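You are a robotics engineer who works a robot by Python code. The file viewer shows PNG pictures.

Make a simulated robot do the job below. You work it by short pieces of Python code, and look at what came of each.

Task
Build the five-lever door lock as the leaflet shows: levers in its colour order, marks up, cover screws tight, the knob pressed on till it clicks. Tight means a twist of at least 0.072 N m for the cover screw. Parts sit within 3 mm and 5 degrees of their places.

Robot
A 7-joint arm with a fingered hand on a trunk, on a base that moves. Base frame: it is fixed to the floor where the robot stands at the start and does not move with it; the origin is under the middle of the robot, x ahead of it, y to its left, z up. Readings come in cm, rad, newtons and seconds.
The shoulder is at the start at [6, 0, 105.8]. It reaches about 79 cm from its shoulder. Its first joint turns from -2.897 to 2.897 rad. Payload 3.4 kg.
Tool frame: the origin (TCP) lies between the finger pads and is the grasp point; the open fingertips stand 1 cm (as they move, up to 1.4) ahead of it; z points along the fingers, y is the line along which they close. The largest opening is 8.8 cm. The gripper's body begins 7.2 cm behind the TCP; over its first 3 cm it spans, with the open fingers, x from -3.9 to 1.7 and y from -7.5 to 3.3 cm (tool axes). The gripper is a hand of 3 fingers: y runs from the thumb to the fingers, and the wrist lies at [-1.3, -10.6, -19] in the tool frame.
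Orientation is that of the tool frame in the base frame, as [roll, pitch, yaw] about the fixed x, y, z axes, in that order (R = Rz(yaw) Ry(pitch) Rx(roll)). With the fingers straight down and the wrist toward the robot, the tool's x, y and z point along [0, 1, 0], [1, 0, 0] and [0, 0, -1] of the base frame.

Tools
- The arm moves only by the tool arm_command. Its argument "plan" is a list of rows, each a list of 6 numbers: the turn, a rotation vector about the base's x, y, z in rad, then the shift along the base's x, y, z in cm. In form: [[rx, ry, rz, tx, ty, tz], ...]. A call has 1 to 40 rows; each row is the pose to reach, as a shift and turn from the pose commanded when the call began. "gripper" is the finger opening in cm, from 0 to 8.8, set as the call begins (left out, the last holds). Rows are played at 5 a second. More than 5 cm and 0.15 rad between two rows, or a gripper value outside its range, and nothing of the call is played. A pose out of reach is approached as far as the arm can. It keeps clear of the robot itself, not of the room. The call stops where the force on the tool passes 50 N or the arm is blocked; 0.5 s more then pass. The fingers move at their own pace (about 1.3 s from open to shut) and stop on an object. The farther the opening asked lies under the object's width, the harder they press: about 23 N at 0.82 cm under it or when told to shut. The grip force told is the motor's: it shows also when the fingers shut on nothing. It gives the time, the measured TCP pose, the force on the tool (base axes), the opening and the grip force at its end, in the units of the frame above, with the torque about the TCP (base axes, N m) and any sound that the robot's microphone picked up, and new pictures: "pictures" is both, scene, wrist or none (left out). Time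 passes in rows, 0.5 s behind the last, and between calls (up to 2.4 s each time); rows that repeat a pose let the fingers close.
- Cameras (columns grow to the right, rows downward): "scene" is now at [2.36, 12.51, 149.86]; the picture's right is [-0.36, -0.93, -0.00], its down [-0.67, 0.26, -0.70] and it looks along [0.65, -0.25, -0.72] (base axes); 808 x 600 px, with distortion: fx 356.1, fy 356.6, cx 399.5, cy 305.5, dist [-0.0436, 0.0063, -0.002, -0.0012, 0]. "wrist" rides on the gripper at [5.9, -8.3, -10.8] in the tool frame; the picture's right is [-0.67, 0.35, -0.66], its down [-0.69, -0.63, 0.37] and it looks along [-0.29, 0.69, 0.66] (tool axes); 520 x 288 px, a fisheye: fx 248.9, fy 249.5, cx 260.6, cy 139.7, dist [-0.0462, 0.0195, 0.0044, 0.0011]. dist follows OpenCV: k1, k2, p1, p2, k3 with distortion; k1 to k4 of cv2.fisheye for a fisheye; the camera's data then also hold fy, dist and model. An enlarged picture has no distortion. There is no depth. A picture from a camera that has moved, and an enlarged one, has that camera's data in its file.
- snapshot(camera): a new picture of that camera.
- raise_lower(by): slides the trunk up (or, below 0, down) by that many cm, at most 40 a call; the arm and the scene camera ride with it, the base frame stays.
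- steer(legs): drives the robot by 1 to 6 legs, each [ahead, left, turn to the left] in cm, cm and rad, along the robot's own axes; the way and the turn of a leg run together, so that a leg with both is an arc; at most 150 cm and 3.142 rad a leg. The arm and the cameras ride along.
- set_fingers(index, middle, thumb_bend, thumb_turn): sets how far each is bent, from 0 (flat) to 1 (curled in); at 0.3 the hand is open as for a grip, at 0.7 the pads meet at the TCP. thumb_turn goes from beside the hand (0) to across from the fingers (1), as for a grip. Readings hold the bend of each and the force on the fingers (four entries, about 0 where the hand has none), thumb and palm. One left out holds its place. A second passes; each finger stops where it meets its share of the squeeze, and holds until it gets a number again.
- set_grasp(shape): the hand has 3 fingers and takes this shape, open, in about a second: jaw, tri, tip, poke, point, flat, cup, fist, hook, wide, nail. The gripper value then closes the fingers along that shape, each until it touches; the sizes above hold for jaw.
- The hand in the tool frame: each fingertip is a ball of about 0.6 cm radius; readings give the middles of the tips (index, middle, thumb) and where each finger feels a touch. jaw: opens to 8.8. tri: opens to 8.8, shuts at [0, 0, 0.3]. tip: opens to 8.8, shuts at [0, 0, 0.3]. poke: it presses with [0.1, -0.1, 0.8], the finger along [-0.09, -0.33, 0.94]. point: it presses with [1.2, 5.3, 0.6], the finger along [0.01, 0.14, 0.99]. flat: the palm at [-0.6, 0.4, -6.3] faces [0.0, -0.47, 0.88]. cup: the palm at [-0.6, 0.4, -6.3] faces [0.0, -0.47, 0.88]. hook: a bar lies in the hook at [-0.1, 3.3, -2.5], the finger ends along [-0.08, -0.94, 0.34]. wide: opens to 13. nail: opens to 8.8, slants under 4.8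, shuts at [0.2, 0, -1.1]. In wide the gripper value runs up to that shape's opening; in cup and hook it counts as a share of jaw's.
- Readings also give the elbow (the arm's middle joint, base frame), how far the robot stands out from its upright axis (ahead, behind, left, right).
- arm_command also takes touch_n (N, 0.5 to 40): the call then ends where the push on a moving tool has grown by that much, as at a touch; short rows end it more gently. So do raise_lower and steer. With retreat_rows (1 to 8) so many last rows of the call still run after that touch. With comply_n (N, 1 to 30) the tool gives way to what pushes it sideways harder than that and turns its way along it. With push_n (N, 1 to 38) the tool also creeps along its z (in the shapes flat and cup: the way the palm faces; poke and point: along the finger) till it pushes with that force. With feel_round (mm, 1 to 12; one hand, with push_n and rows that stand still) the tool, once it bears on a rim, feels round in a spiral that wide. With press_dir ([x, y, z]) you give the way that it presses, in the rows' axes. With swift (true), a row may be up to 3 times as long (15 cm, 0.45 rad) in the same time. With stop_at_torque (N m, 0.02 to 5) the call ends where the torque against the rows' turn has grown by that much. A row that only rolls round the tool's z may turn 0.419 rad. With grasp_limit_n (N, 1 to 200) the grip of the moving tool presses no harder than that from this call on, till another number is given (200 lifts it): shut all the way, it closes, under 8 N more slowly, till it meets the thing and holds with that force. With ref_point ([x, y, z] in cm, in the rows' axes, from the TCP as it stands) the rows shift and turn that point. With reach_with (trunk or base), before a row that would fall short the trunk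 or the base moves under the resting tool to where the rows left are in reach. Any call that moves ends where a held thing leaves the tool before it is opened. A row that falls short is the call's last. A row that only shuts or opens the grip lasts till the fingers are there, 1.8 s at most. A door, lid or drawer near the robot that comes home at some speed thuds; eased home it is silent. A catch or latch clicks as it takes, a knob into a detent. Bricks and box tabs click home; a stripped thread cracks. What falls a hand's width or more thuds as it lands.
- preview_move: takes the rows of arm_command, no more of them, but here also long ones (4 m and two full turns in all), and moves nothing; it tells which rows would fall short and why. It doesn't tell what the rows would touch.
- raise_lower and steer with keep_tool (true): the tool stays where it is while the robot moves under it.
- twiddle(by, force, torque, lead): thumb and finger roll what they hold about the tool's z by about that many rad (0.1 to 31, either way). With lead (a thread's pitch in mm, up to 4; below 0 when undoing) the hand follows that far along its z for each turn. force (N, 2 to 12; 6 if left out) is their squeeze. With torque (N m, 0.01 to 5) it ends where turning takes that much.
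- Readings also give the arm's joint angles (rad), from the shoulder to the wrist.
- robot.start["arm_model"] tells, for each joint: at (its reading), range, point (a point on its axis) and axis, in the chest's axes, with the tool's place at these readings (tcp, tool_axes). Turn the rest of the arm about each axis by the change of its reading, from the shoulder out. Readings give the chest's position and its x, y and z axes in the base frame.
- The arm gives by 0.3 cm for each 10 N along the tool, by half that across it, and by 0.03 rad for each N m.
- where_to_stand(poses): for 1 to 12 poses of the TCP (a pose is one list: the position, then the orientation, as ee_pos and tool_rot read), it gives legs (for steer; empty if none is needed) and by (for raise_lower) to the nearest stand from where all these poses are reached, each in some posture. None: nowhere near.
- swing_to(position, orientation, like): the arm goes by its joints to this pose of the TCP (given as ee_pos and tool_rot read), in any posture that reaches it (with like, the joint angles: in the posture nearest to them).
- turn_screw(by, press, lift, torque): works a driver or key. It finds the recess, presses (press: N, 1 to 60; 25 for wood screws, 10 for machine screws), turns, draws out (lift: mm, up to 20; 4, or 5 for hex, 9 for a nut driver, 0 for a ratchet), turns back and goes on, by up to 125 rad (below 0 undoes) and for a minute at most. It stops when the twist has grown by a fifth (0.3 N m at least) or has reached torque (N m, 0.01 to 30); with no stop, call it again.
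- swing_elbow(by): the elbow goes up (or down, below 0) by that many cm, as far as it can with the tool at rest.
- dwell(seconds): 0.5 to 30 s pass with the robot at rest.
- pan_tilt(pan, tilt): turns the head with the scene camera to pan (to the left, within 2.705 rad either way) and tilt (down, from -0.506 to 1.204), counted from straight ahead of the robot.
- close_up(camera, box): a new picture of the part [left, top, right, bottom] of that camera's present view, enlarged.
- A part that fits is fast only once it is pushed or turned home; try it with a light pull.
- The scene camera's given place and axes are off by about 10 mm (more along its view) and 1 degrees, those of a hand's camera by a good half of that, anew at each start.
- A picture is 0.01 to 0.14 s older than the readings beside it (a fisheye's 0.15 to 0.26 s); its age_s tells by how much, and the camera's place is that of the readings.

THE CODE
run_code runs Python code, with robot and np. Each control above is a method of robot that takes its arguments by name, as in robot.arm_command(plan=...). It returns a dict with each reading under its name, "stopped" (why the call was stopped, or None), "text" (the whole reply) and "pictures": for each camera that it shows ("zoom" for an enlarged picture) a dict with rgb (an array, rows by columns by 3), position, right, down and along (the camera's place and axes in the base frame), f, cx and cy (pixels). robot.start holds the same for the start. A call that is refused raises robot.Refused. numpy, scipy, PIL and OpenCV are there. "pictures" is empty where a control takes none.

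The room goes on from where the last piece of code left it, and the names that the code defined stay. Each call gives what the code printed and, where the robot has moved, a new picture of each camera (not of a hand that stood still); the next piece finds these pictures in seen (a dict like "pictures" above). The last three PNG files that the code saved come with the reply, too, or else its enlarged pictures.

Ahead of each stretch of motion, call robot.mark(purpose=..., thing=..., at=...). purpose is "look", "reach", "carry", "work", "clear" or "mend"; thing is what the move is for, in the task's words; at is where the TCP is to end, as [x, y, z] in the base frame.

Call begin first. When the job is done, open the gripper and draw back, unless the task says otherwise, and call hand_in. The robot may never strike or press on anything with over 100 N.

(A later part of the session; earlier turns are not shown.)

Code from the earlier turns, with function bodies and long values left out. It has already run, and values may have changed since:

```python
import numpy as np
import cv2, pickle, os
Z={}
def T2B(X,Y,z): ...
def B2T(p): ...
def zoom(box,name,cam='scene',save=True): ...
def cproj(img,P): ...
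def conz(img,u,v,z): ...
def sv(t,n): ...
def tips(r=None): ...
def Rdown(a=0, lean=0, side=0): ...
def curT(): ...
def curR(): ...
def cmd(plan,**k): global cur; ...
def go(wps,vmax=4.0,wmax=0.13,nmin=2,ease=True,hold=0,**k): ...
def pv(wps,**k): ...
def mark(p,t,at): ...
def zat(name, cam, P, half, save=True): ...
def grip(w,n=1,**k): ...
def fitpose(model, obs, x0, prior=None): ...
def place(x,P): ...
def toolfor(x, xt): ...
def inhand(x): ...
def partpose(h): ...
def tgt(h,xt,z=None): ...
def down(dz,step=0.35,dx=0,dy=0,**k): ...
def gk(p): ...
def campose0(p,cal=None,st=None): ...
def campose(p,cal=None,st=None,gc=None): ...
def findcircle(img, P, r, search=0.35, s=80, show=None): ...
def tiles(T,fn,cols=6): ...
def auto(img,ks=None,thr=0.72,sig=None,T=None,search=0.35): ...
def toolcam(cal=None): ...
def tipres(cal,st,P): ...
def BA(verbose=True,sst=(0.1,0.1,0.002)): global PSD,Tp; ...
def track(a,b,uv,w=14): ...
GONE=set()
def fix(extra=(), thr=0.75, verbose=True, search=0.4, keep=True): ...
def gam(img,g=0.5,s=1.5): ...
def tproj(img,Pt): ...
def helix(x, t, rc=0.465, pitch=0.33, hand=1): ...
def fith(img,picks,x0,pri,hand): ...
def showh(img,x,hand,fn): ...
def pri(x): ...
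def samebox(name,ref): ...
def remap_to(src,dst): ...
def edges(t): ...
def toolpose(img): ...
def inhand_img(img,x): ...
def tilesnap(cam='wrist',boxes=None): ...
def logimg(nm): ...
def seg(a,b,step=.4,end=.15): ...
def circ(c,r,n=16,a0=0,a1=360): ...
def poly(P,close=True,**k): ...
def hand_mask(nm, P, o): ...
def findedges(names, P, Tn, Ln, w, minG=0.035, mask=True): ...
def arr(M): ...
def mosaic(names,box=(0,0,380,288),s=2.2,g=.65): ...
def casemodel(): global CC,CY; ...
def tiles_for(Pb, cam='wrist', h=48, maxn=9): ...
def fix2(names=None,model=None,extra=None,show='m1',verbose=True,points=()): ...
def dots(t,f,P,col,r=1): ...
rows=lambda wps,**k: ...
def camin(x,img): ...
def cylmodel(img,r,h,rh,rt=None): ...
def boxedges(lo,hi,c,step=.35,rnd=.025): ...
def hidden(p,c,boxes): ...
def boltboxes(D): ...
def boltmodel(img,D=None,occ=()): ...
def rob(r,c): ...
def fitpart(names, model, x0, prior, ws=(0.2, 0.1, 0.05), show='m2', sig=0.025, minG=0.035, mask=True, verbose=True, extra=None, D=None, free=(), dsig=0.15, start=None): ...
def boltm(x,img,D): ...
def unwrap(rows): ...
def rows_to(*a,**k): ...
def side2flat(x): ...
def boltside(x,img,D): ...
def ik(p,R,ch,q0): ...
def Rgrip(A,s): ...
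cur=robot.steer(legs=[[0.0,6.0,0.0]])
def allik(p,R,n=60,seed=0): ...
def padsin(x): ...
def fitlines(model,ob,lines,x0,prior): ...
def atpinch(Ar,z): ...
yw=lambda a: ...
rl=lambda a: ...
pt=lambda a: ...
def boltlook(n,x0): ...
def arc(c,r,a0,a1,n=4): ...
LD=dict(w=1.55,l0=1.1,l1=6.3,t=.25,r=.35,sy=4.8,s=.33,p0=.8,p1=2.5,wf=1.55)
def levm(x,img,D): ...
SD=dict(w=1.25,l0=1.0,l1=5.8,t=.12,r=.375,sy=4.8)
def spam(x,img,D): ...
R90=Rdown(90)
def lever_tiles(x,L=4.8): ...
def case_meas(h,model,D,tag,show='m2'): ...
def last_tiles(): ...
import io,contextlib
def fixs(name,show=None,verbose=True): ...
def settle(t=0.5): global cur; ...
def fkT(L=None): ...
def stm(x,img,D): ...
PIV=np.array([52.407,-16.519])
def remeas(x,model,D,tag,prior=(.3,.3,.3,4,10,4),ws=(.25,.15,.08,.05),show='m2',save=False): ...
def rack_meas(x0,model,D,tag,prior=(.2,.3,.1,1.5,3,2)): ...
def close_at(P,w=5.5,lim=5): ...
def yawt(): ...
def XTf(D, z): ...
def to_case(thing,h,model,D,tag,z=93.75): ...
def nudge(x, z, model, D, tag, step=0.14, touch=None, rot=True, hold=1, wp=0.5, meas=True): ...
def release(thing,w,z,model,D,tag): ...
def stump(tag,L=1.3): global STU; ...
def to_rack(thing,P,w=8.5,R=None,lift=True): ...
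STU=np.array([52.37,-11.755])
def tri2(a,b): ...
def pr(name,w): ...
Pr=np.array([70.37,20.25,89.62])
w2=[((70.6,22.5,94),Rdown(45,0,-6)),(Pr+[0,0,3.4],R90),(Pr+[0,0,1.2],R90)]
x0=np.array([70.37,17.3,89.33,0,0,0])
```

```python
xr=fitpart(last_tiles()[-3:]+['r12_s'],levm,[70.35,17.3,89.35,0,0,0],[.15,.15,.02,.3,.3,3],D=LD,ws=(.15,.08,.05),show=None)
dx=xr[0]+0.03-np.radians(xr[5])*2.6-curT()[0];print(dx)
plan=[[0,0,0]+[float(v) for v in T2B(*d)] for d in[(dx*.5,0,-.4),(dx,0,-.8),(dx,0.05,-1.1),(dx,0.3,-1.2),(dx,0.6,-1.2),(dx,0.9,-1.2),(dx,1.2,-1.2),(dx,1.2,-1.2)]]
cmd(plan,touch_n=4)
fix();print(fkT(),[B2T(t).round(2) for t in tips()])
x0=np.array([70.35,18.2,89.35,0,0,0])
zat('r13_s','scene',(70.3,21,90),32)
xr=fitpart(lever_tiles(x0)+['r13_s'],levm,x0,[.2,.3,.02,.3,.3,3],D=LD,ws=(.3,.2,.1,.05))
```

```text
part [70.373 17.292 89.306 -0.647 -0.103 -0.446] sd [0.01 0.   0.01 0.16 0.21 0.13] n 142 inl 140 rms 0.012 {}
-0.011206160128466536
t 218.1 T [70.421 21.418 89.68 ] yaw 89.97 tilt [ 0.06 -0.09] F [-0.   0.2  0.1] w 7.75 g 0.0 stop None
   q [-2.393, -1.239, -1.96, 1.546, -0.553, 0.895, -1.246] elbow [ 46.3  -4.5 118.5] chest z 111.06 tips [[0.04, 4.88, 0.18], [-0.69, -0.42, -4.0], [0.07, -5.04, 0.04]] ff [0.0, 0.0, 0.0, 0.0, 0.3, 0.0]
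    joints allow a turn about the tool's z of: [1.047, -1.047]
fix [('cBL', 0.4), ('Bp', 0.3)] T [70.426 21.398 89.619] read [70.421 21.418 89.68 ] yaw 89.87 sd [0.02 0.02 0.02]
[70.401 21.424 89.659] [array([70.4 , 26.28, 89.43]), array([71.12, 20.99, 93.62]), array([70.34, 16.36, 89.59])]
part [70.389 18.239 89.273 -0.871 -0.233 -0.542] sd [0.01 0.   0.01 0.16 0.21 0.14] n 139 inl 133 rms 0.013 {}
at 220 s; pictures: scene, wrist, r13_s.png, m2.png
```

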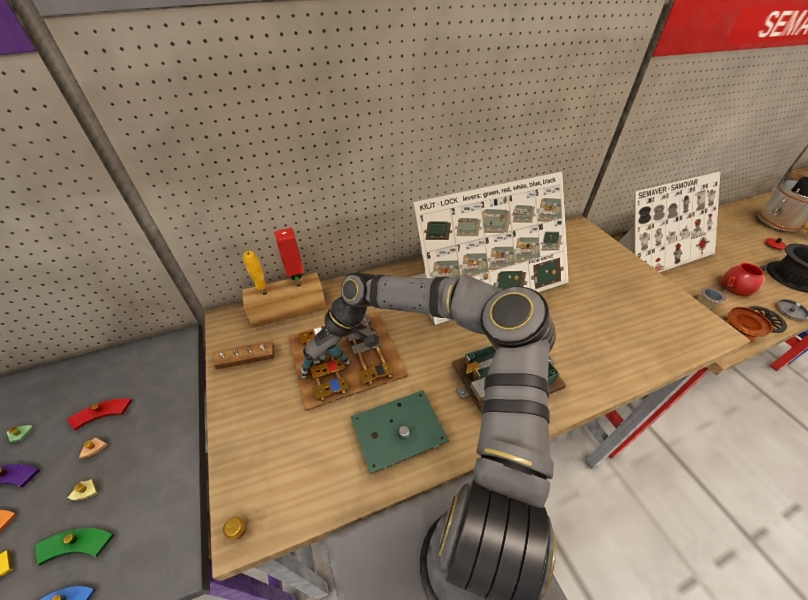

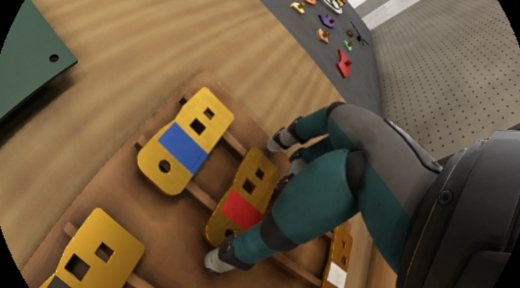

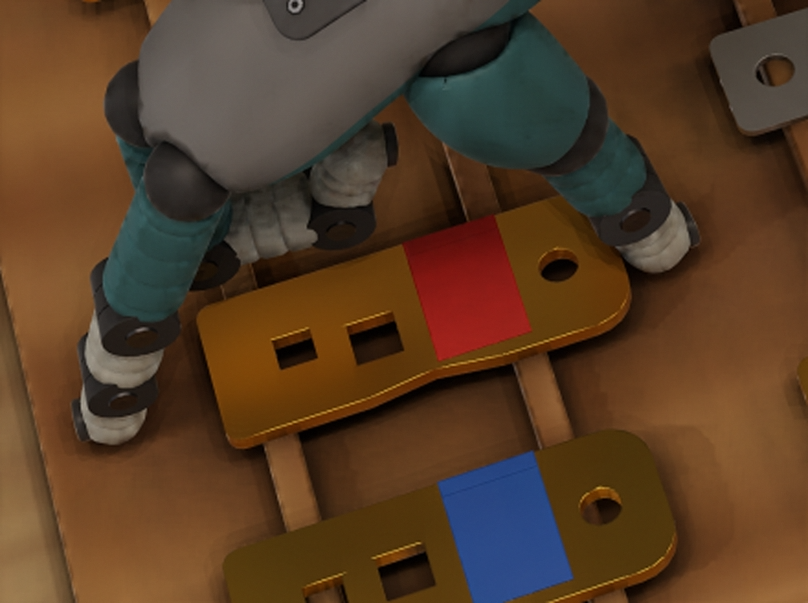

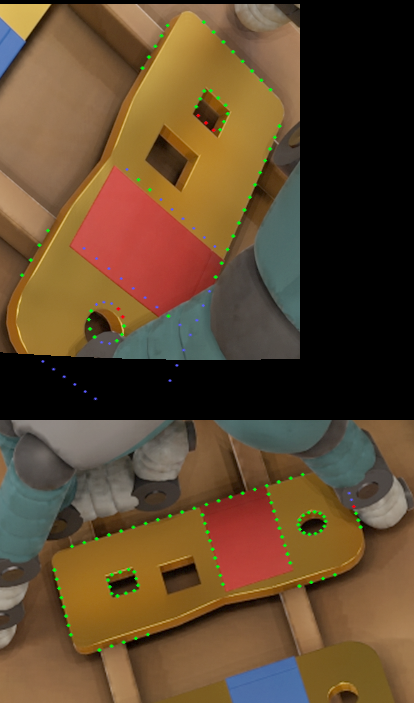

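```python
close_at((70.43,21.35,89.47),w=6.0)
x,h=rack_meas(np.array([70.4,18.72,89.35,0,0,0]),levm,LD,'r14',prior=(.2,.3,.05,1,2,2))
```

```text
t 223.0 T [70.321 21.28  89.53 ] yaw 89.97 tilt [ 0.06 -0.09] F [-0.3  0.1  0.4] w 6.89 g 4.6 stop None
   q [-2.389, -1.241, -1.96, 1.55, -0.555, 0.892, -1.25] elbow [ 46.4  -4.7 118.4] chest z 111.06 tips [[0.02, 4.02, 0.36], [-0.71, -0.35, -4.5], [0.01, -4.2, 0.3]] ff [6.0, 0.0, 0.0, 0.0, 6.3, 0.0]
    mean force: [0.0, 0.36, 0.65] | touch: [[-0.02, 3.61, 0.12], -, [0.03, -3.83, 0.1]] | joints allow a turn about the tool's z of: [0.873, -1.047]
part [70.303 18.713 89.333  0.033  0.123 -0.151] sd [0.01 0.   0.01 0.17 0.27 0.13] n 154 inl 153 rms 0.010 {}
T [70.369 21.328 89.515] inhand [ 0.063 -2.614  0.185] [-179.889   -0.145 -179.895]
at 223 s; pictures: scene, wrist, r14_s.png, m2.png
```

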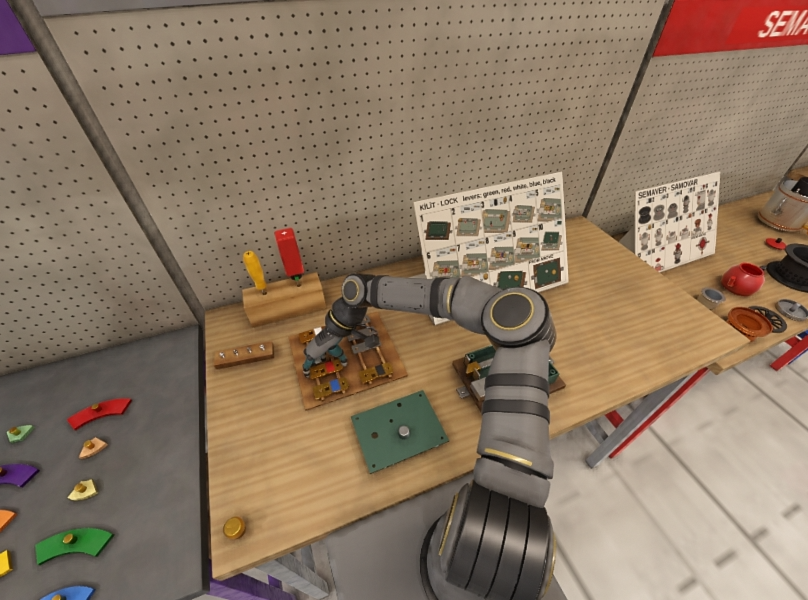

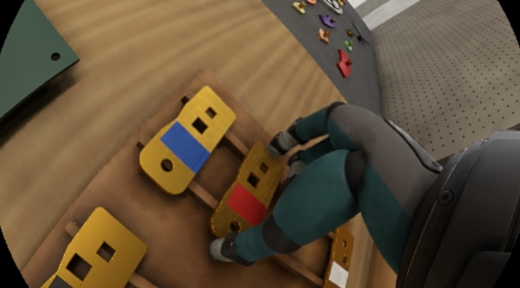

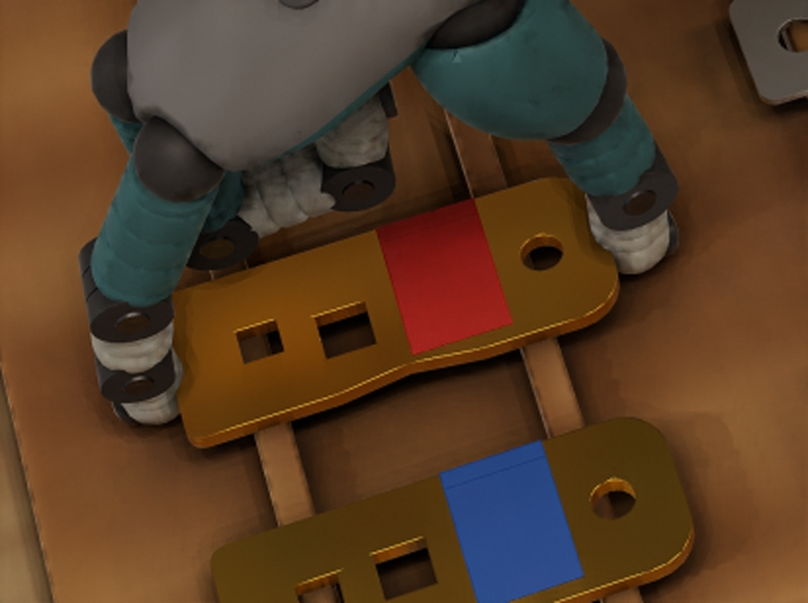

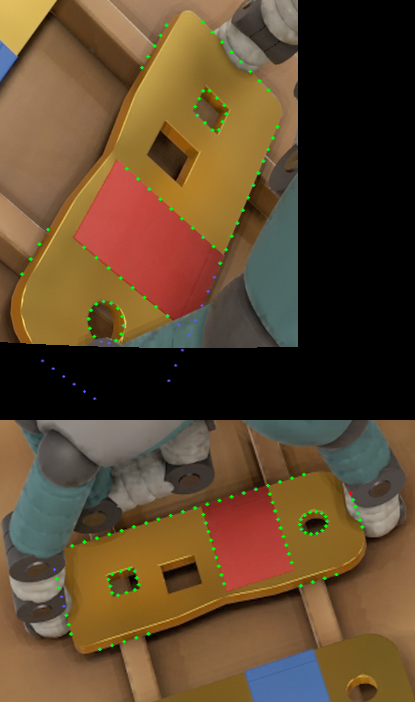

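```python
mark('carry','red lever',tgt(h,XTf(LD,92.3))[0])
go([(curT()+[0,0,1.5],None)],vmax=0.8,hold=2)
x,h=rack_meas(partpose(h),levm,LD,'r15',prior=(.2,.2,.3,3,5,2))
```

```text
t 224.1 T [70.528 21.403 90.93 ] yaw 89.97 tilt [ 0.06 -0.09] F [-0.6 -0.1 -1.3] w 6.89 g 5.3 stop None
   q [-2.382, -1.218, -1.939, 1.548, -0.543, 0.916, -1.236] elbow [ 45.9  -5.  119.2] chest z 111.06 tips [[0.02, 4.02, 0.36], [-0.61, -0.2, -4.87], [0.03, -4.14, 0.2]] ff [6.2, 0.1, 0.1, 0.0, 6.2, 0.0]
    mean force: [0.16, -0.18, -0.33] | touch: [[0.07, 3.59, 0.13], -, [-0.09, -3.79, 0.12]] | joints allow a turn about the tool's z of: [1.047, -1.047]
part [70.442 18.735 90.661 -0.484  0.345  0.228] sd [0.01 0.   0.01 0.18 0.29 0.14] n 155 inl 149 rms 0.015 {}
T [70.49  21.339 90.842] inhand [ 0.048 -2.603  0.188] [179.681  -0.364 179.763]
at 224 s; pictures: scene, wrist, r15_s.png, m2.png
```

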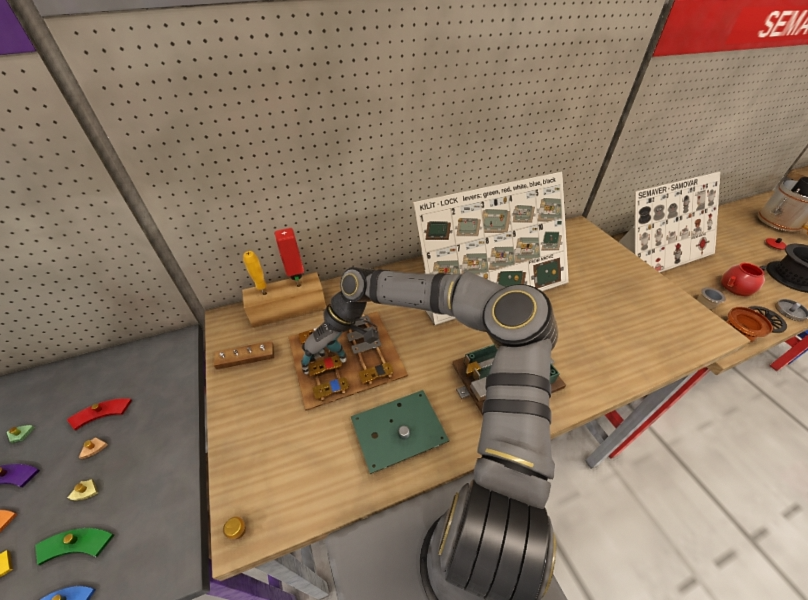

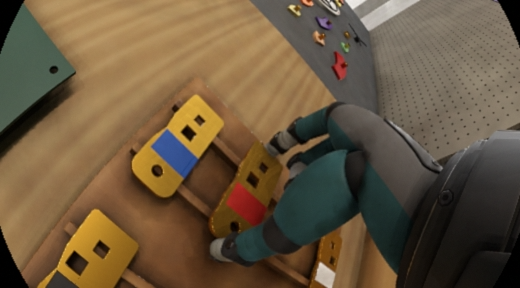

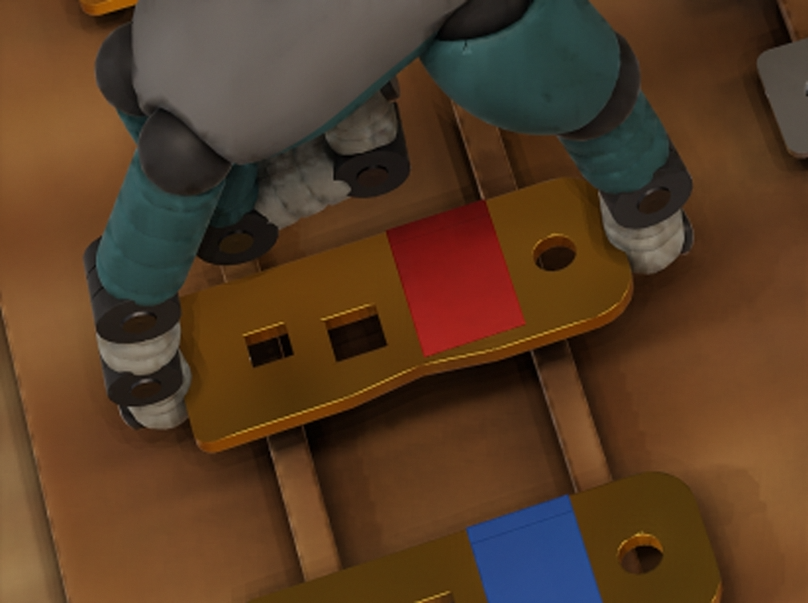

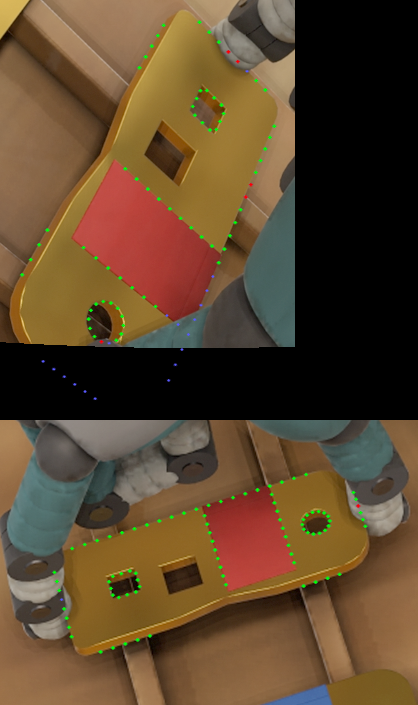

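```python
def to_case(thing,h,model,D,tag,z=93.65,lift=True):
    xt=XTf(D,z);P,R=tgt(h,xt);c=curT()
    mark('carry',thing,tgt(h,xt,92.3)[0])
    v=(P-c);v[2]=0;L=np.linalg.norm(v);v/=L
    a=c+3.5*v;a[2]=92.6;b=P-12*v;b[2]=95.4
    w=([(c+[0,0,1.4],None)] if lift else [])+[(a,None),(b,R),(P-3.5*v+[0,0,1.9],R),(P+[0,0,.8],R),(P,R)]
    go(w,vmax=2.8,hold=2)
    if cur['stopped']: return None
    return remeas(partpose(h),model,D,tag)
x=to_case('red lever',h,levm,LD,'r16',lift=False)
```

```text
t 229.2 T [ 52.501 -13.881  93.93 ] yaw 89.97 tilt [0.23 0.72] F [-0.5 -0.3 -0.1] w 6.89 g 4.7 stop None
   q [-1.396, -1.194, -1.834, 1.623, -0.555, 1.492, -1.911] elbow [ 24.7 -14.7 119.6] chest z 110.98 tips [[0.02, 4.02, 0.36], [-0.61, -0.2, -4.87], [0.08, -4.23, 0.37]] ff [6.0, 0.0, 0.0, 0.0, 6.0, 0.0]
    mean force: [-0.06, -0.15, -0.49] | touch: [[-0.06, 3.57, 0.15], -, [-0.03, -3.75, 0.11]] | joints allow a turn about the tool's z of: [2.269, -1.571]
fix2 n 91 inl 91 rms 0.011 T [ 52.371 -13.897  94.005] read [ 52.501 -13.881  93.93 ] yaw 89.94 g [ 0.08 -0.   -0.03] [-0.08  0.04 -0.02]
fixs n 186 inl 183 rms 0.009 g [ 0.    0.02 -0.  ] [ 0.03 -0.   -0.01]
part [ 52.372 -16.467  93.724   0.27    2.75   -0.364] sd [0.01 0.   0.01 0.16 0.36 0.14] n 135 inl 126 rms 0.019 {}
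stump hole [ 52.403 -11.677  93.747] err piv [-0.035  0.052] err stump [0.033 0.078] fk [ 52.474 -13.813  94.15 ]
at 229 s; pictures: scene, wrist, m2.png
```

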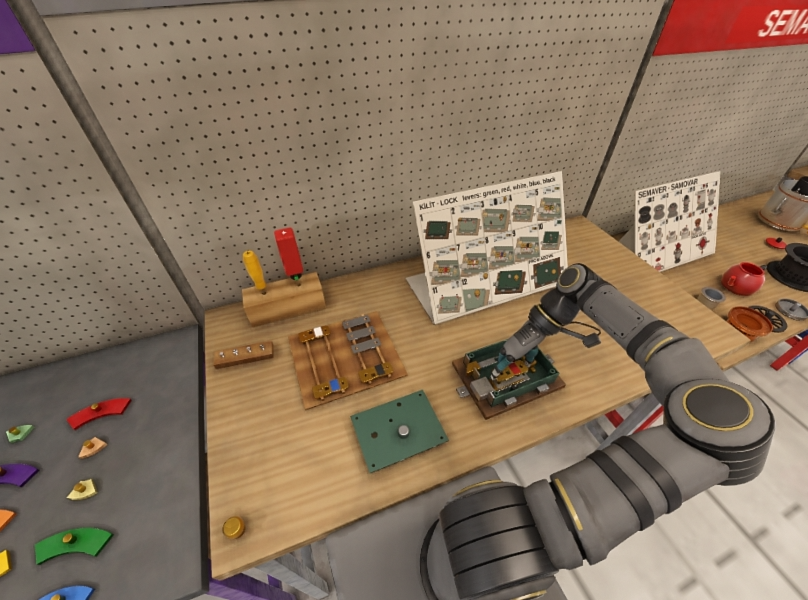

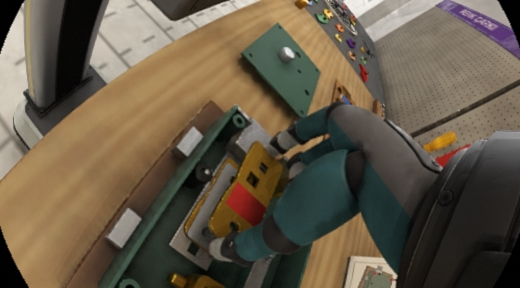

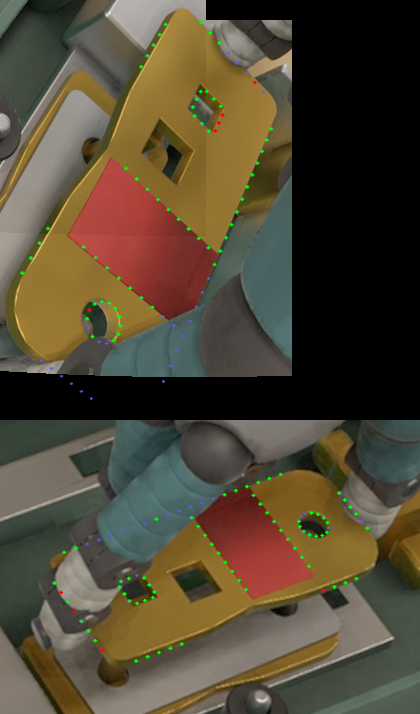

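```python
def refit(x,model,D,tag,prior=(.3,.3,.3,4,10,4)):
    L=last_tiles();L=[n for n in L if n[0]=='t' and n[1].isdigit()];m=max(int(k[1:].split('_')[0]) for k in L);nm=[n for n in L if n.startswith('t%d_'%m)]+[tag+'_c']
    res=[]
    for d in[(0,0,0,0,0,0),(-.04,0,.08,0,0,0),(.04,0,-.08,0,0,0),(0,0,.08,0,-2,0),(.06,0,.06,0,0,0),(-.06,0,-.06,0,0,0)]:
        b=io.StringIO()
        with contextlib.redirect_stdout(b): y=fitpart(nm,model,x,list(prior),D=D,ws=(.1,.07,.05),start=x+d,show=None)
        s=b.getvalue();n=int(s.split('inl ')[1].split()[0]);r=float(s.split('rms ')[1].split()[0]);res.append((n*(1-(r/.035)**2),y,n,r))
    res.sort(key=lambda r:-r[0]);print([(r[2],r[3]) for r in res])
    x=fitpart(nm,model,x,list(prior),D=D,ws=(.05,),start=res[0][1])
    s=place(x,np.array([0,D['sy'],0]));print('stump hole',s.round(3),'err piv',(x[:2]-PIV).round(3),'err stump',(s[:2]-STU).round(3));return x
x=refit(x,levm,LD,'r16')
```

```text
[(121, 0.015), (124, 0.016), (120, 0.015), (122, 0.016), (129, 0.019), (126, 0.019)]
part [ 52.365 -16.466  93.727   0.358   1.108   0.196] sd [0.01 0.   0.01 0.15 0.35 0.14] n 132 inl 123 rms 0.015 {}
stump hole [ 52.35  -11.676  93.756] err piv [-0.042  0.053] err stump [-0.02   0.079]
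at 229 s; pictures: m2.png
```

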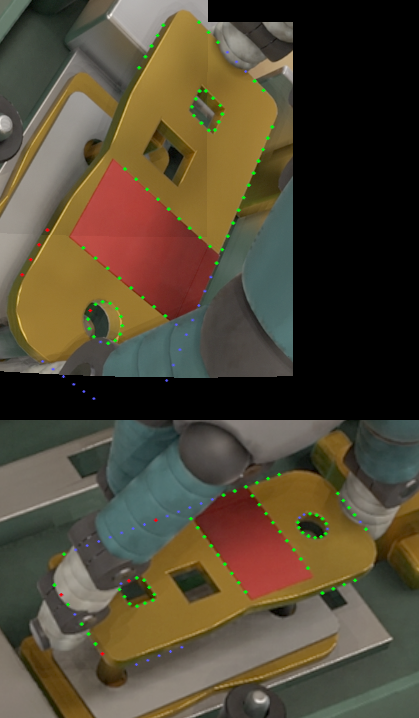

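```python
P=T2B(*place(x,np.array([0,0,.25])))
zat('r16_hw','wrist',B2T(P),22,save=False);zat('r16_hs','scene',B2T(P),12,save=False)
ob=[]
for n in('r16_hw','r16_hs'):
    f=findcircle(n,P,.337,search=.2);print(n,f,cproj(n,P));ob.append((n,f[0][0],f[0][1]))
print(tri2(*ob),B2T(P))
ims=[]
for n in('r16_hw','r16_hs'):
    im=Z[n]['rgb'].copy()
    for a in np.linspace(0,2*np.pi,24):
        u=cproj(n,T2B(*place(x,np.array([.337*np.cos(a),.337*np.sin(a),.25]))))[0];cv2.circle(im,(int(u[0]),int(u[1])),2,(0,255,0),-1)
    ims.append(im[:520,:])
sv(np.hstack(ims),'m1')
```

```text
r16_hw (array([268.837, 245.696]), np.float64(0.6090695487748689), 0.29656000000000005, array([ 47.007, -28.374,  93.976])) [[264.885 248.384]]
r16_hs (array([407.195, 304.75 ]), np.float64(0.6829425703885229), 0.35722000000000004, array([ 46.979, -28.429,  93.976])) [[405.82  305.628]]
(array([ 52.355, -16.462,  94.03 ]), np.float64(0.00945203938973043)) [ 52.37  -16.467  93.976]
at 229 s; pictures: m1.png
```

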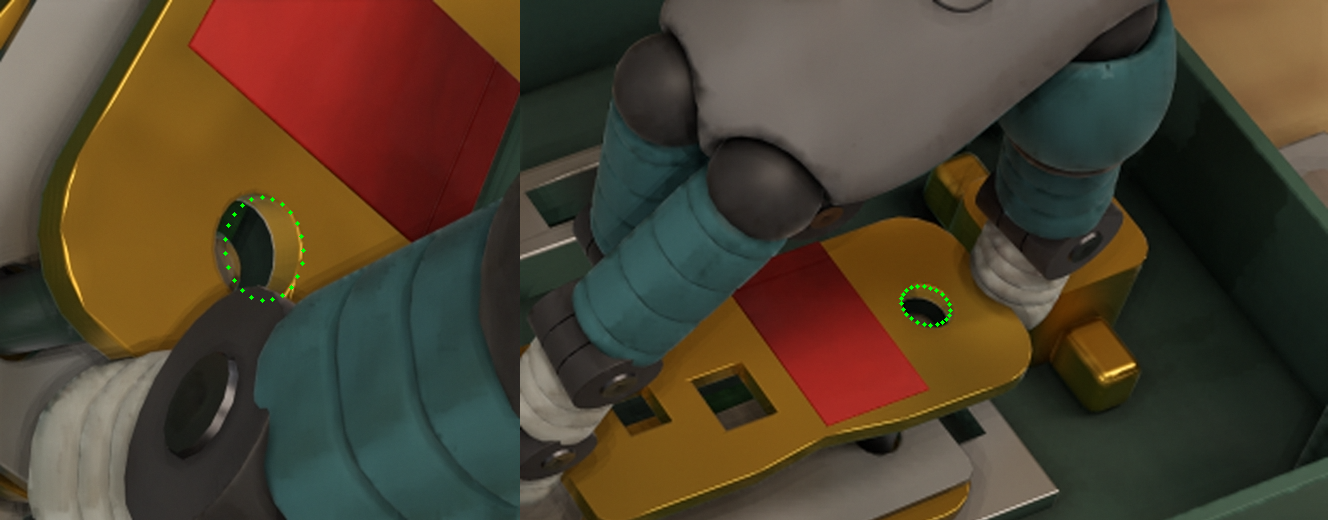

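```python
x=nudge(x,92.8,levm,LD,'r17',step=.11,touch=2.0,hold=2)
```

```text
t 231.8 T [ 52.443 -13.936  93.08 ] yaw 90.49 tilt [0.34 0.72] F [ 1.1  0.3 -0.4] w 6.89 g 5.2 stop None
   q [-1.407, -1.211, -1.85, 1.614, -0.569, 1.487, -1.925] elbow [ 25.4 -14.4 119.4] chest z 110.98 tips [[0.02, 4.02, 0.36], [-0.61, -0.2, -4.87], [0.08, -4.23, 0.37]] ff [6.0, 0.0, 0.0, 0.1, 5.9, 0.0]
    mean force: [0.33, 0.1, -0.92] | touch: [[0.0, 3.62, 0.19], -, [-0.02, -3.87, 0.04]] | joints allow a turn about the tool's z of: [2.269, -1.571]
asked [ 0.03  -0.066 -0.927] dyaw 0.25 fk [ 0.041 -0.117 -0.877]
fix2 n 94 inl 94 rms 0.011 T [ 52.442 -13.952  93.12 ] read [ 52.443 -13.936  93.08 ] yaw 90.40 g [ 0.07 -0.02  0.04] [0.02 0.05 0.12]
fixs n 191 inl 185 rms 0.008 g [-0.    0.02 -0.01] [ 0.04  0.   -0.01]
part [ 52.442 -16.548  92.88    0.218   1.852   0.576] sd [0.01 0.   0.01 0.15 0.36 0.14] n 138 inl 126 rms 0.019 {}
stump hole [ 52.394 -11.758  92.898] err piv [ 0.035 -0.029] err stump [ 0.024 -0.003] fk [ 52.515 -13.93   93.273]
at 232 s; pictures: scene, wrist, m2.png
```

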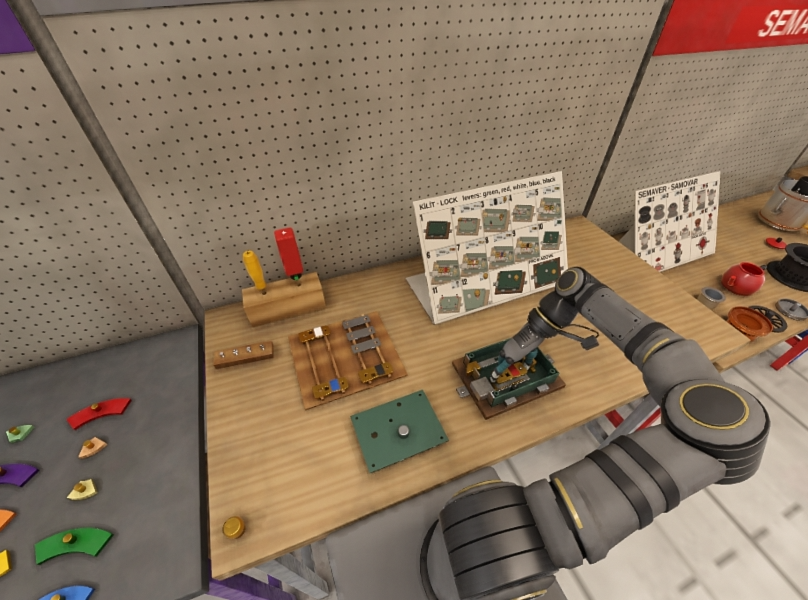

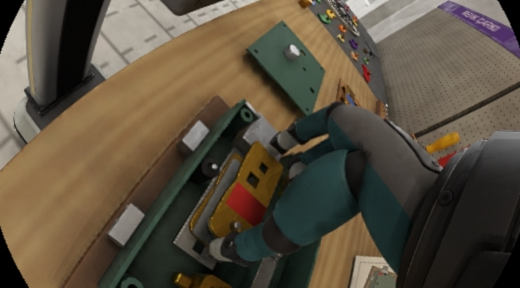

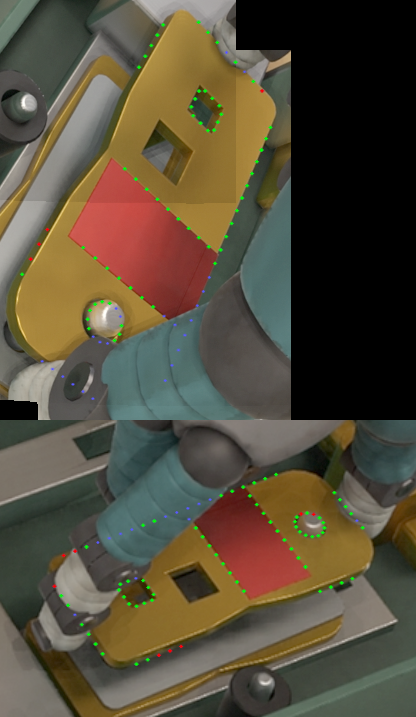

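```python
x=nudge(x,92.27,levm,LD,'r18',step=.11,touch=1.8,hold=1)
zoom([225,135,305,215],'r18_w','wrist')
```

```text
t 233.4 T [ 52.296 -13.797  92.39 ] yaw 90.49 tilt [0.34 0.72] F [-0.2  0.4  0.9] w 6.89 g 4.7 stop None
   q [-1.407, -1.22, -1.859, 1.621, -0.578, 1.475, -1.929] elbow [ 25. -15. 119.] chest z 110.98 tips [[0.02, 4.02, 0.36], [-0.61, -0.2, -4.87], [0.08, -4.23, 0.37]] ff [6.8, 0.1, 0.0, 0.0, 6.0, 0.0]
    touch: [[0.0, 3.72, 0.27], -, [0.01, -3.78, 0.13]] | joints allow a turn about the tool's z of: [2.269, -1.571]
asked [-0.03   0.016 -0.61 ] dyaw 0.00 fk [-0.066  0.104 -0.626]
fix2 n 101 inl 101 rms 0.012 T [ 52.476 -13.87   92.612] read [ 52.296 -13.797  92.39 ] yaw 90.40 g [ 0.06 -0.   -0.01] [-0.02  0.1   0.06]
fixs n 189 inl 185 rms 0.009 g [0.03 0.04 0.01] [ 0.04 -0.03  0.02]
part [ 52.383 -16.436  92.3     0.775   0.291  -0.512] sd [0.01 0.   0.01 0.15 0.36 0.13] n 135 inl 116 rms 0.015 {}
stump hole [ 52.426 -11.646  92.365] err piv [-0.024  0.083] err stump [0.056 0.109] fk [ 52.448 -13.826  92.647]
at 233 s; pictures: scene, wrist, m2.png, r18_w.png
```

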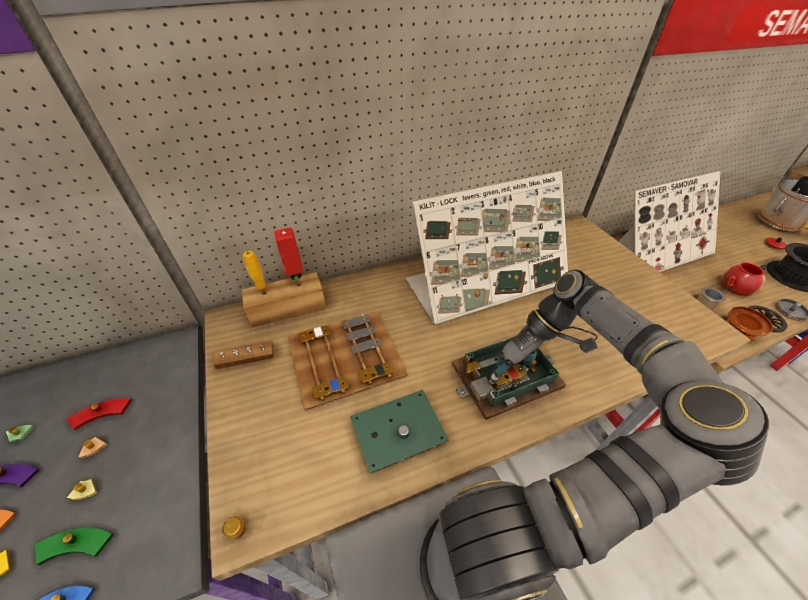

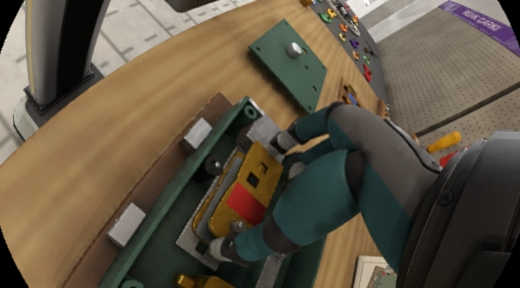

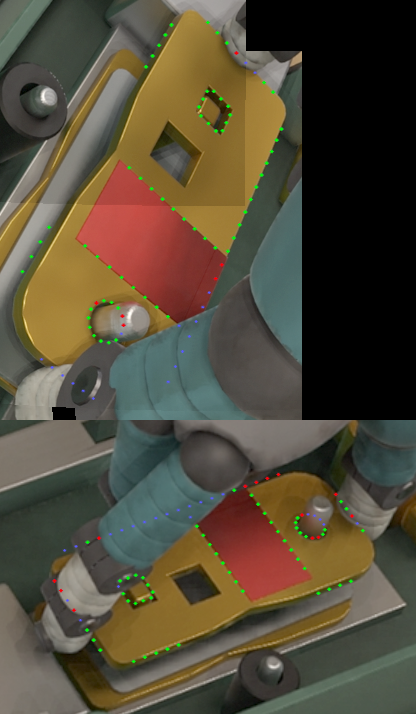

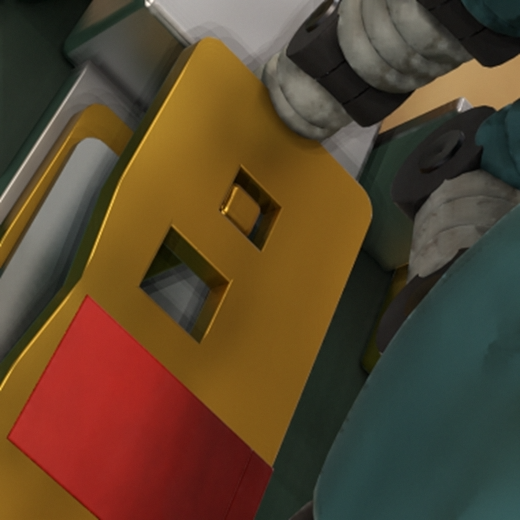

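```python
xr_=release('red lever',8.5,90.62,levm,LD,'r19')
zoom([190,130,310,288],'r19_w','wrist')
print(stump('st3',L=1.1))
```

```text
t 238.7 T [ 52.286 -13.799  92.37 ] yaw 90.49 tilt [0.34 0.72] F [-0.5  0.8  0.1] w 7.61 g 0.1 stop None
   q [-1.407, -1.222, -1.859, 1.621, -0.579, 1.475, -1.929] elbow [ 25. -15. 119.] chest z 110.98 tips [[0.01, 4.78, 0.16], [-0.68, -0.28, -4.08], [0.04, -4.97, 0.1]] ff [0.0, 0.1, 0.0, 0.0, 0.1, 0.1]
    mean force: [0.06, -0.03, 0.03] | joints allow a turn about the tool's z of: [2.269, -1.571]
fix2 n 84 inl 84 rms 0.011 T [ 52.411 -13.86   92.467] read [ 52.286 -13.799  92.37 ] yaw 90.39 g [ 0.06  0.02 -0.03] [-0.06  0.13 -0.07]
fixs n 188 inl 185 rms 0.009 g [0.03 0.04 0.  ] [ 0.05 -0.03  0.02]
part [ 52.373 -16.584  90.714   0.19   -0.146   0.232] sd [0.01 0.   0.01 0.15 0.35 0.12] n 142 inl 138 rms 0.014 {}
stump hole [ 52.354 -11.794  90.73 ] err piv [-0.034 -0.065] err stump [-0.016 -0.039] fk [ 52.447 -13.808  92.599]
part [ 52.37  -11.729  92.62   -0.001  -0.001   0.054] sd [0.01 0.02 0.01 0.1  0.1  0.5 ] n 22 inl 22 rms 0.007 {}
[ 52.37  -11.729]
at 242 s; pictures: scene, wrist, m2.png, r19_w.png, m1.png
```

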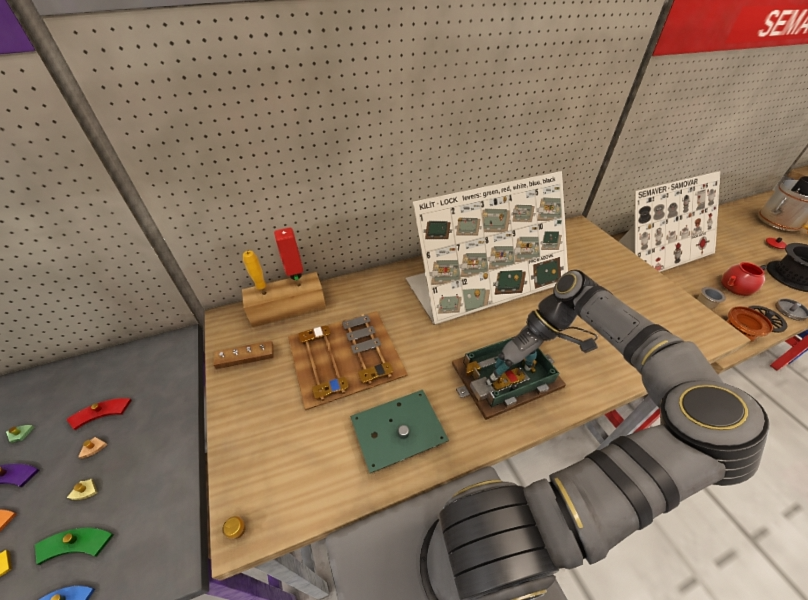

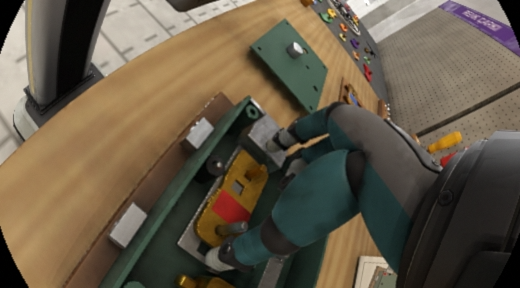

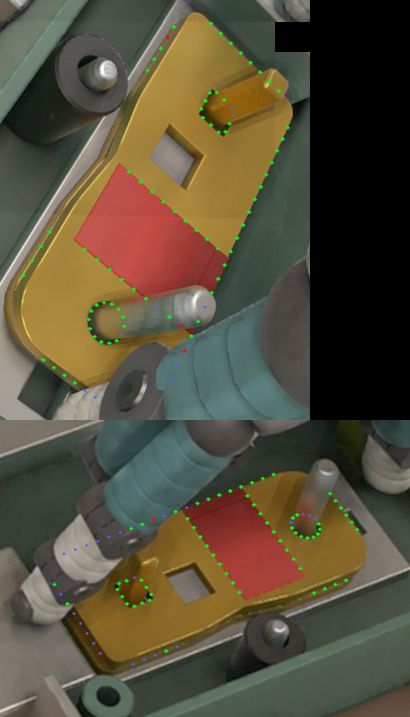

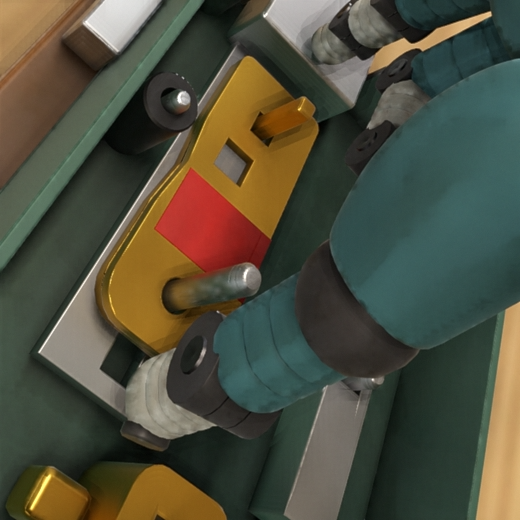

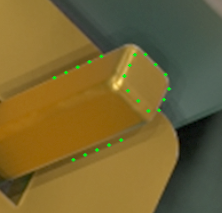

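```python
STU=np.array([52.37,-11.735])
def to_rack(thing,P,w=8.5,R=None,lift=False):
    R=R90 if R is None else R
    P=np.array(P,float)
    if lift: go([(curT()+[0,0,2.4],None)],vmax=1.6)
    c=curT();mark('reach',thing,P)
    go(([] if lift else [(c+[0,0,2.2],None)])+[(np.r_[c[:2]+[1.0,2.0],96.5],None),(P+[-2,-3,5.0],R),(P+[0,0,2.4],R),(P+[0,0,0.2],R)],vmax=3.5,hold=2,gripper=w)
    fix();print('fk',fkT(),'tips',B2T(tips()[0]),B2T(tips()[2]))
to_rack('spacer',(73.22,10.95,89.5))
zat('t1_s','scene',(73.2,11,89.5),30)
```

```text
t 245.3 T [73.226 10.965 89.68 ] yaw 89.97 tilt [-0.11 -0.21] F [ 0.8 -0.6 -0.2] w 7.61 g 0.1 stop None
   q [-2.307, -1.283, -1.997, 1.311, -0.485, 1.117, -1.491] elbow [ 44.8  -6.9 117.2] chest z 111.11 tips [[0.01, 4.78, 0.16], [-0.68, -0.28, -4.08], [0.04, -4.97, 0.1]] ff [0.1, 0.0, 0.1, 0.0, 0.0, 0.0]
    mean force: [0.06, 0.12, 0.0] | joints allow a turn about the tool's z of: [1.222, -0.873]
fix [('ckey', 1.0), ('Bp', 0.2), ('Kp', 0.5), ('S2r', 0.8), ('S4r', 0.8)] T [73.203 10.99  89.741] read [73.226 10.965 89.68 ] yaw 90.07 sd [0.02 0.02 0.01]
fk [73.151 10.964 89.817] tips [73.187 15.769 89.558] [73.168  6.019 89.665]
at 249 s; pictures: scene, wrist, t1_s.png
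```

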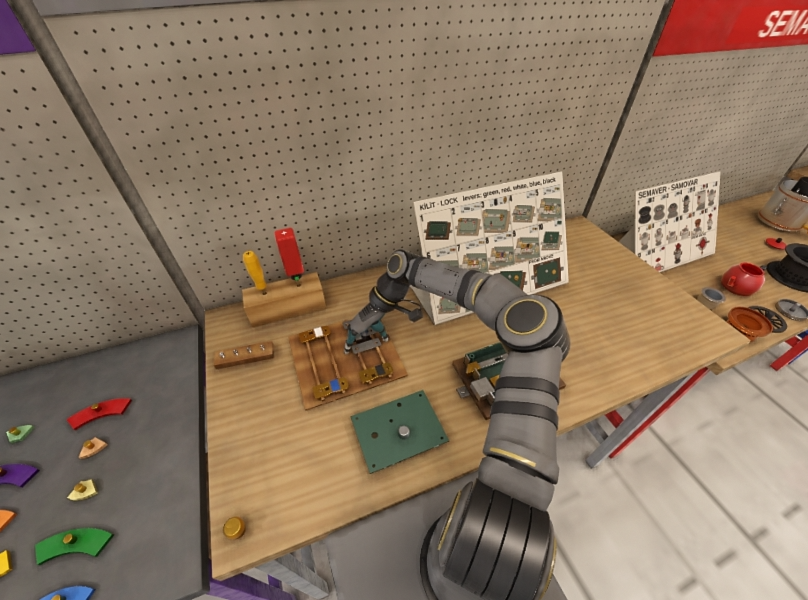

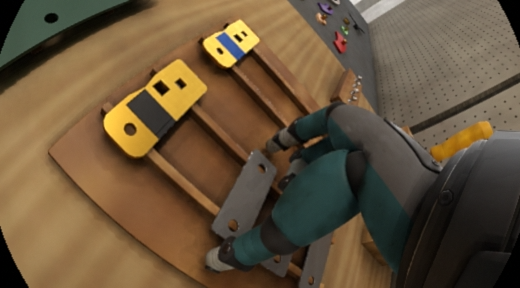

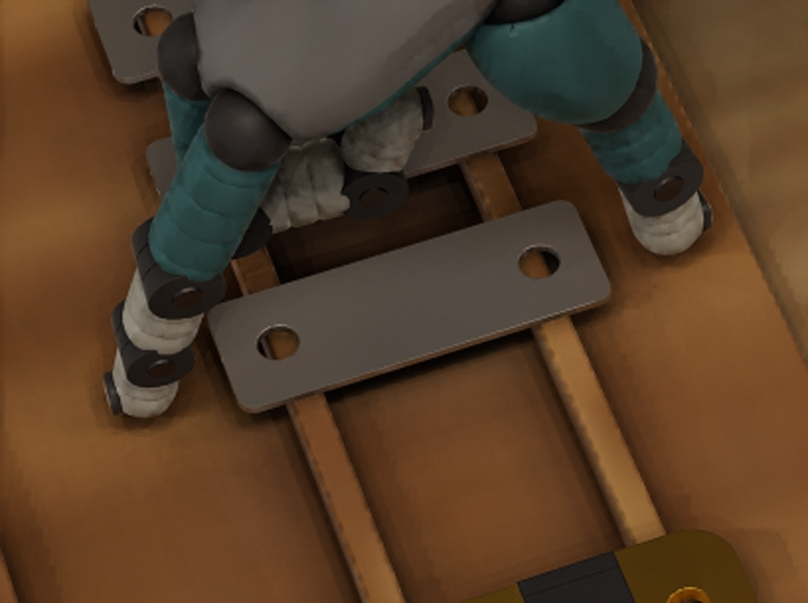

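```python
close_at((73.24,10.92,89.49))
GONE.update(['S2l','S2r'])
x,h=rack_meas(np.array([73.225,8.6,89.32,0,0,0.2]),spam,SD,'t2',prior=(.2,.3,.05,1,2,2))
```

```text
t 252.2 T [73.204 10.846 89.44 ] yaw 89.97 tilt [-0.11 -0.21] F [-0.3 -1.3  0. ] w 6.37 g 5.0 stop None
   q [-2.309, -1.29, -1.998, 1.306, -0.489, 1.117, -1.496] elbow [ 45.3  -6.9 116.8] chest z 111.11 tips [[-0.04, 3.72, 0.33], [-0.68, -0.31, -4.65], [-0.01, -3.85, 0.36]] ff [5.2, 0.0, 0.1, 0.0, 5.4, 0.0]
    mean force: [0.0, 0.02, -0.14] | touch: [[0.01, 3.45, -0.06], -, [-0.07, -3.37, 0.21]] | joints allow a turn about the tool's z of: [1.222, -0.873]
part [73.189  8.487 89.377  1.423  0.79   0.218] sd [0.01 0.01 0.02 0.21 0.29 0.17] n 147 inl 135 rms 0.017 {}
T [73.258 10.87  89.497] inhand [ 0.071 -2.383  0.13 ] [-178.332   -0.607  179.831]
at 252 s; pictures: scene, wrist, t2_s.png, m2.png
```

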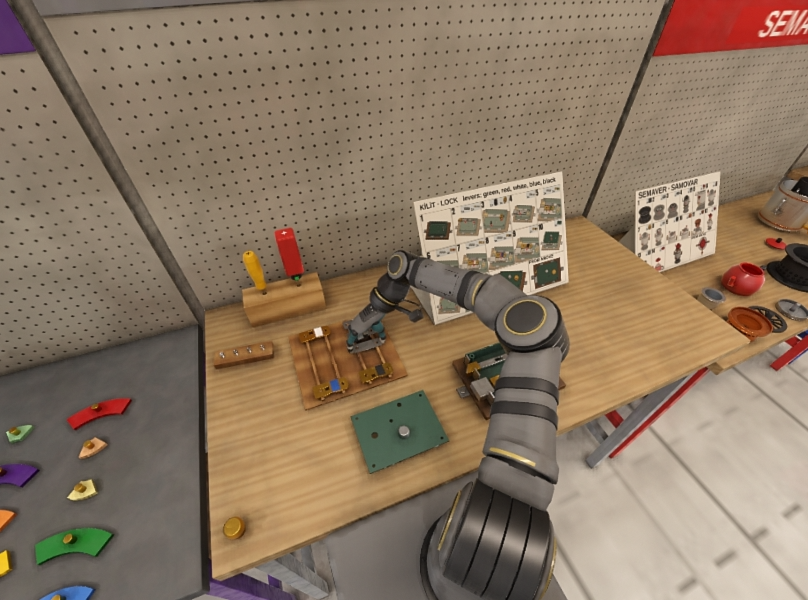

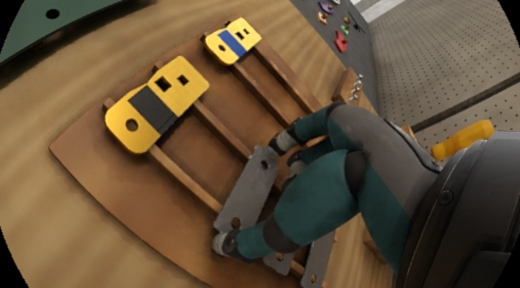

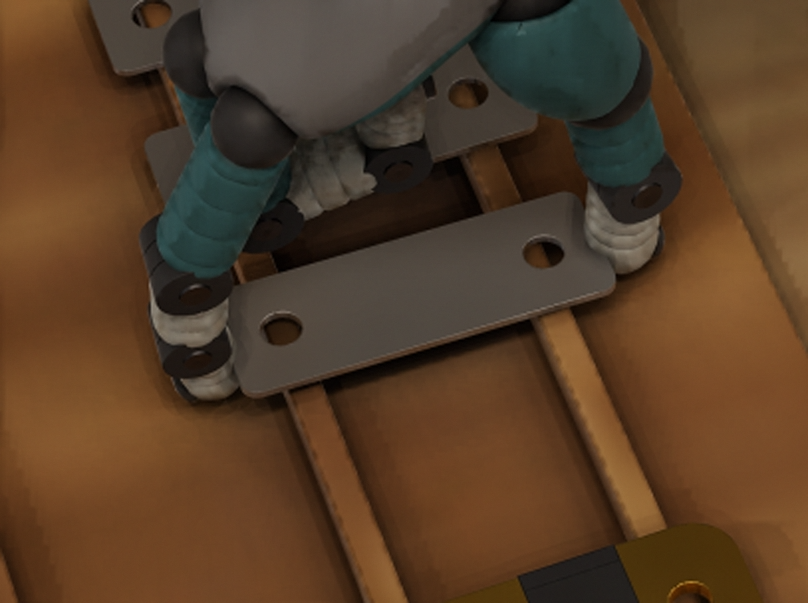

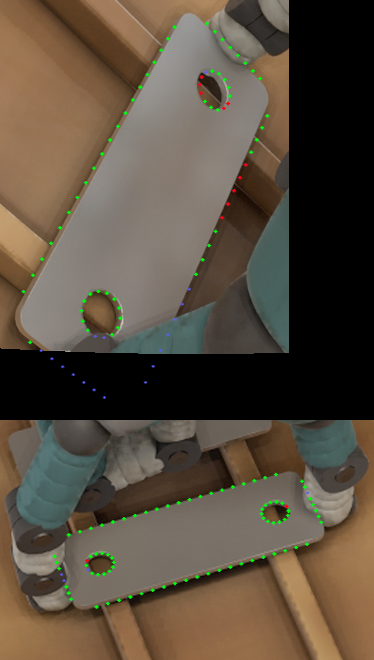

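```python
settle()
x,h=rack_meas(x,spam,SD,'t3',prior=(.2,.2,.1,3,3,2))
```

```text
t 252.7 T [73.204 10.846 89.44 ] yaw 89.97 tilt [-0.11 -0.21] F [0.1 0.1 0. ] w 6.33 g 5.5 stop None
   q [-2.309, -1.288, -1.998, 1.306, -0.489, 1.117, -1.496] elbow [ 45.3  -6.9 116.8] chest z 111.11 tips [[-0.04, 3.72, 0.33], [-0.7, -0.29, -4.68], [-0.01, -3.85, 0.36]] ff [5.3, 0.0, 0.1, 0.1, 5.3, 0.0]
    mean force: [-0.16, -0.23, 0.34] | touch: [[0.03, 3.41, -0.13], -, [0.07, -3.42, 0.26]]
part [73.238  8.482 89.312  2.554  0.696  0.754] sd [0.01 0.01 0.02 0.22 0.27 0.17] n 148 inl 145 rms 0.012 {}
T [73.258 10.872 89.499] inhand [ 0.022 -2.39   0.198] [-177.2     -0.514  179.302]
at 253 s; pictures: scene, wrist, t3_s.png, m2.png
```

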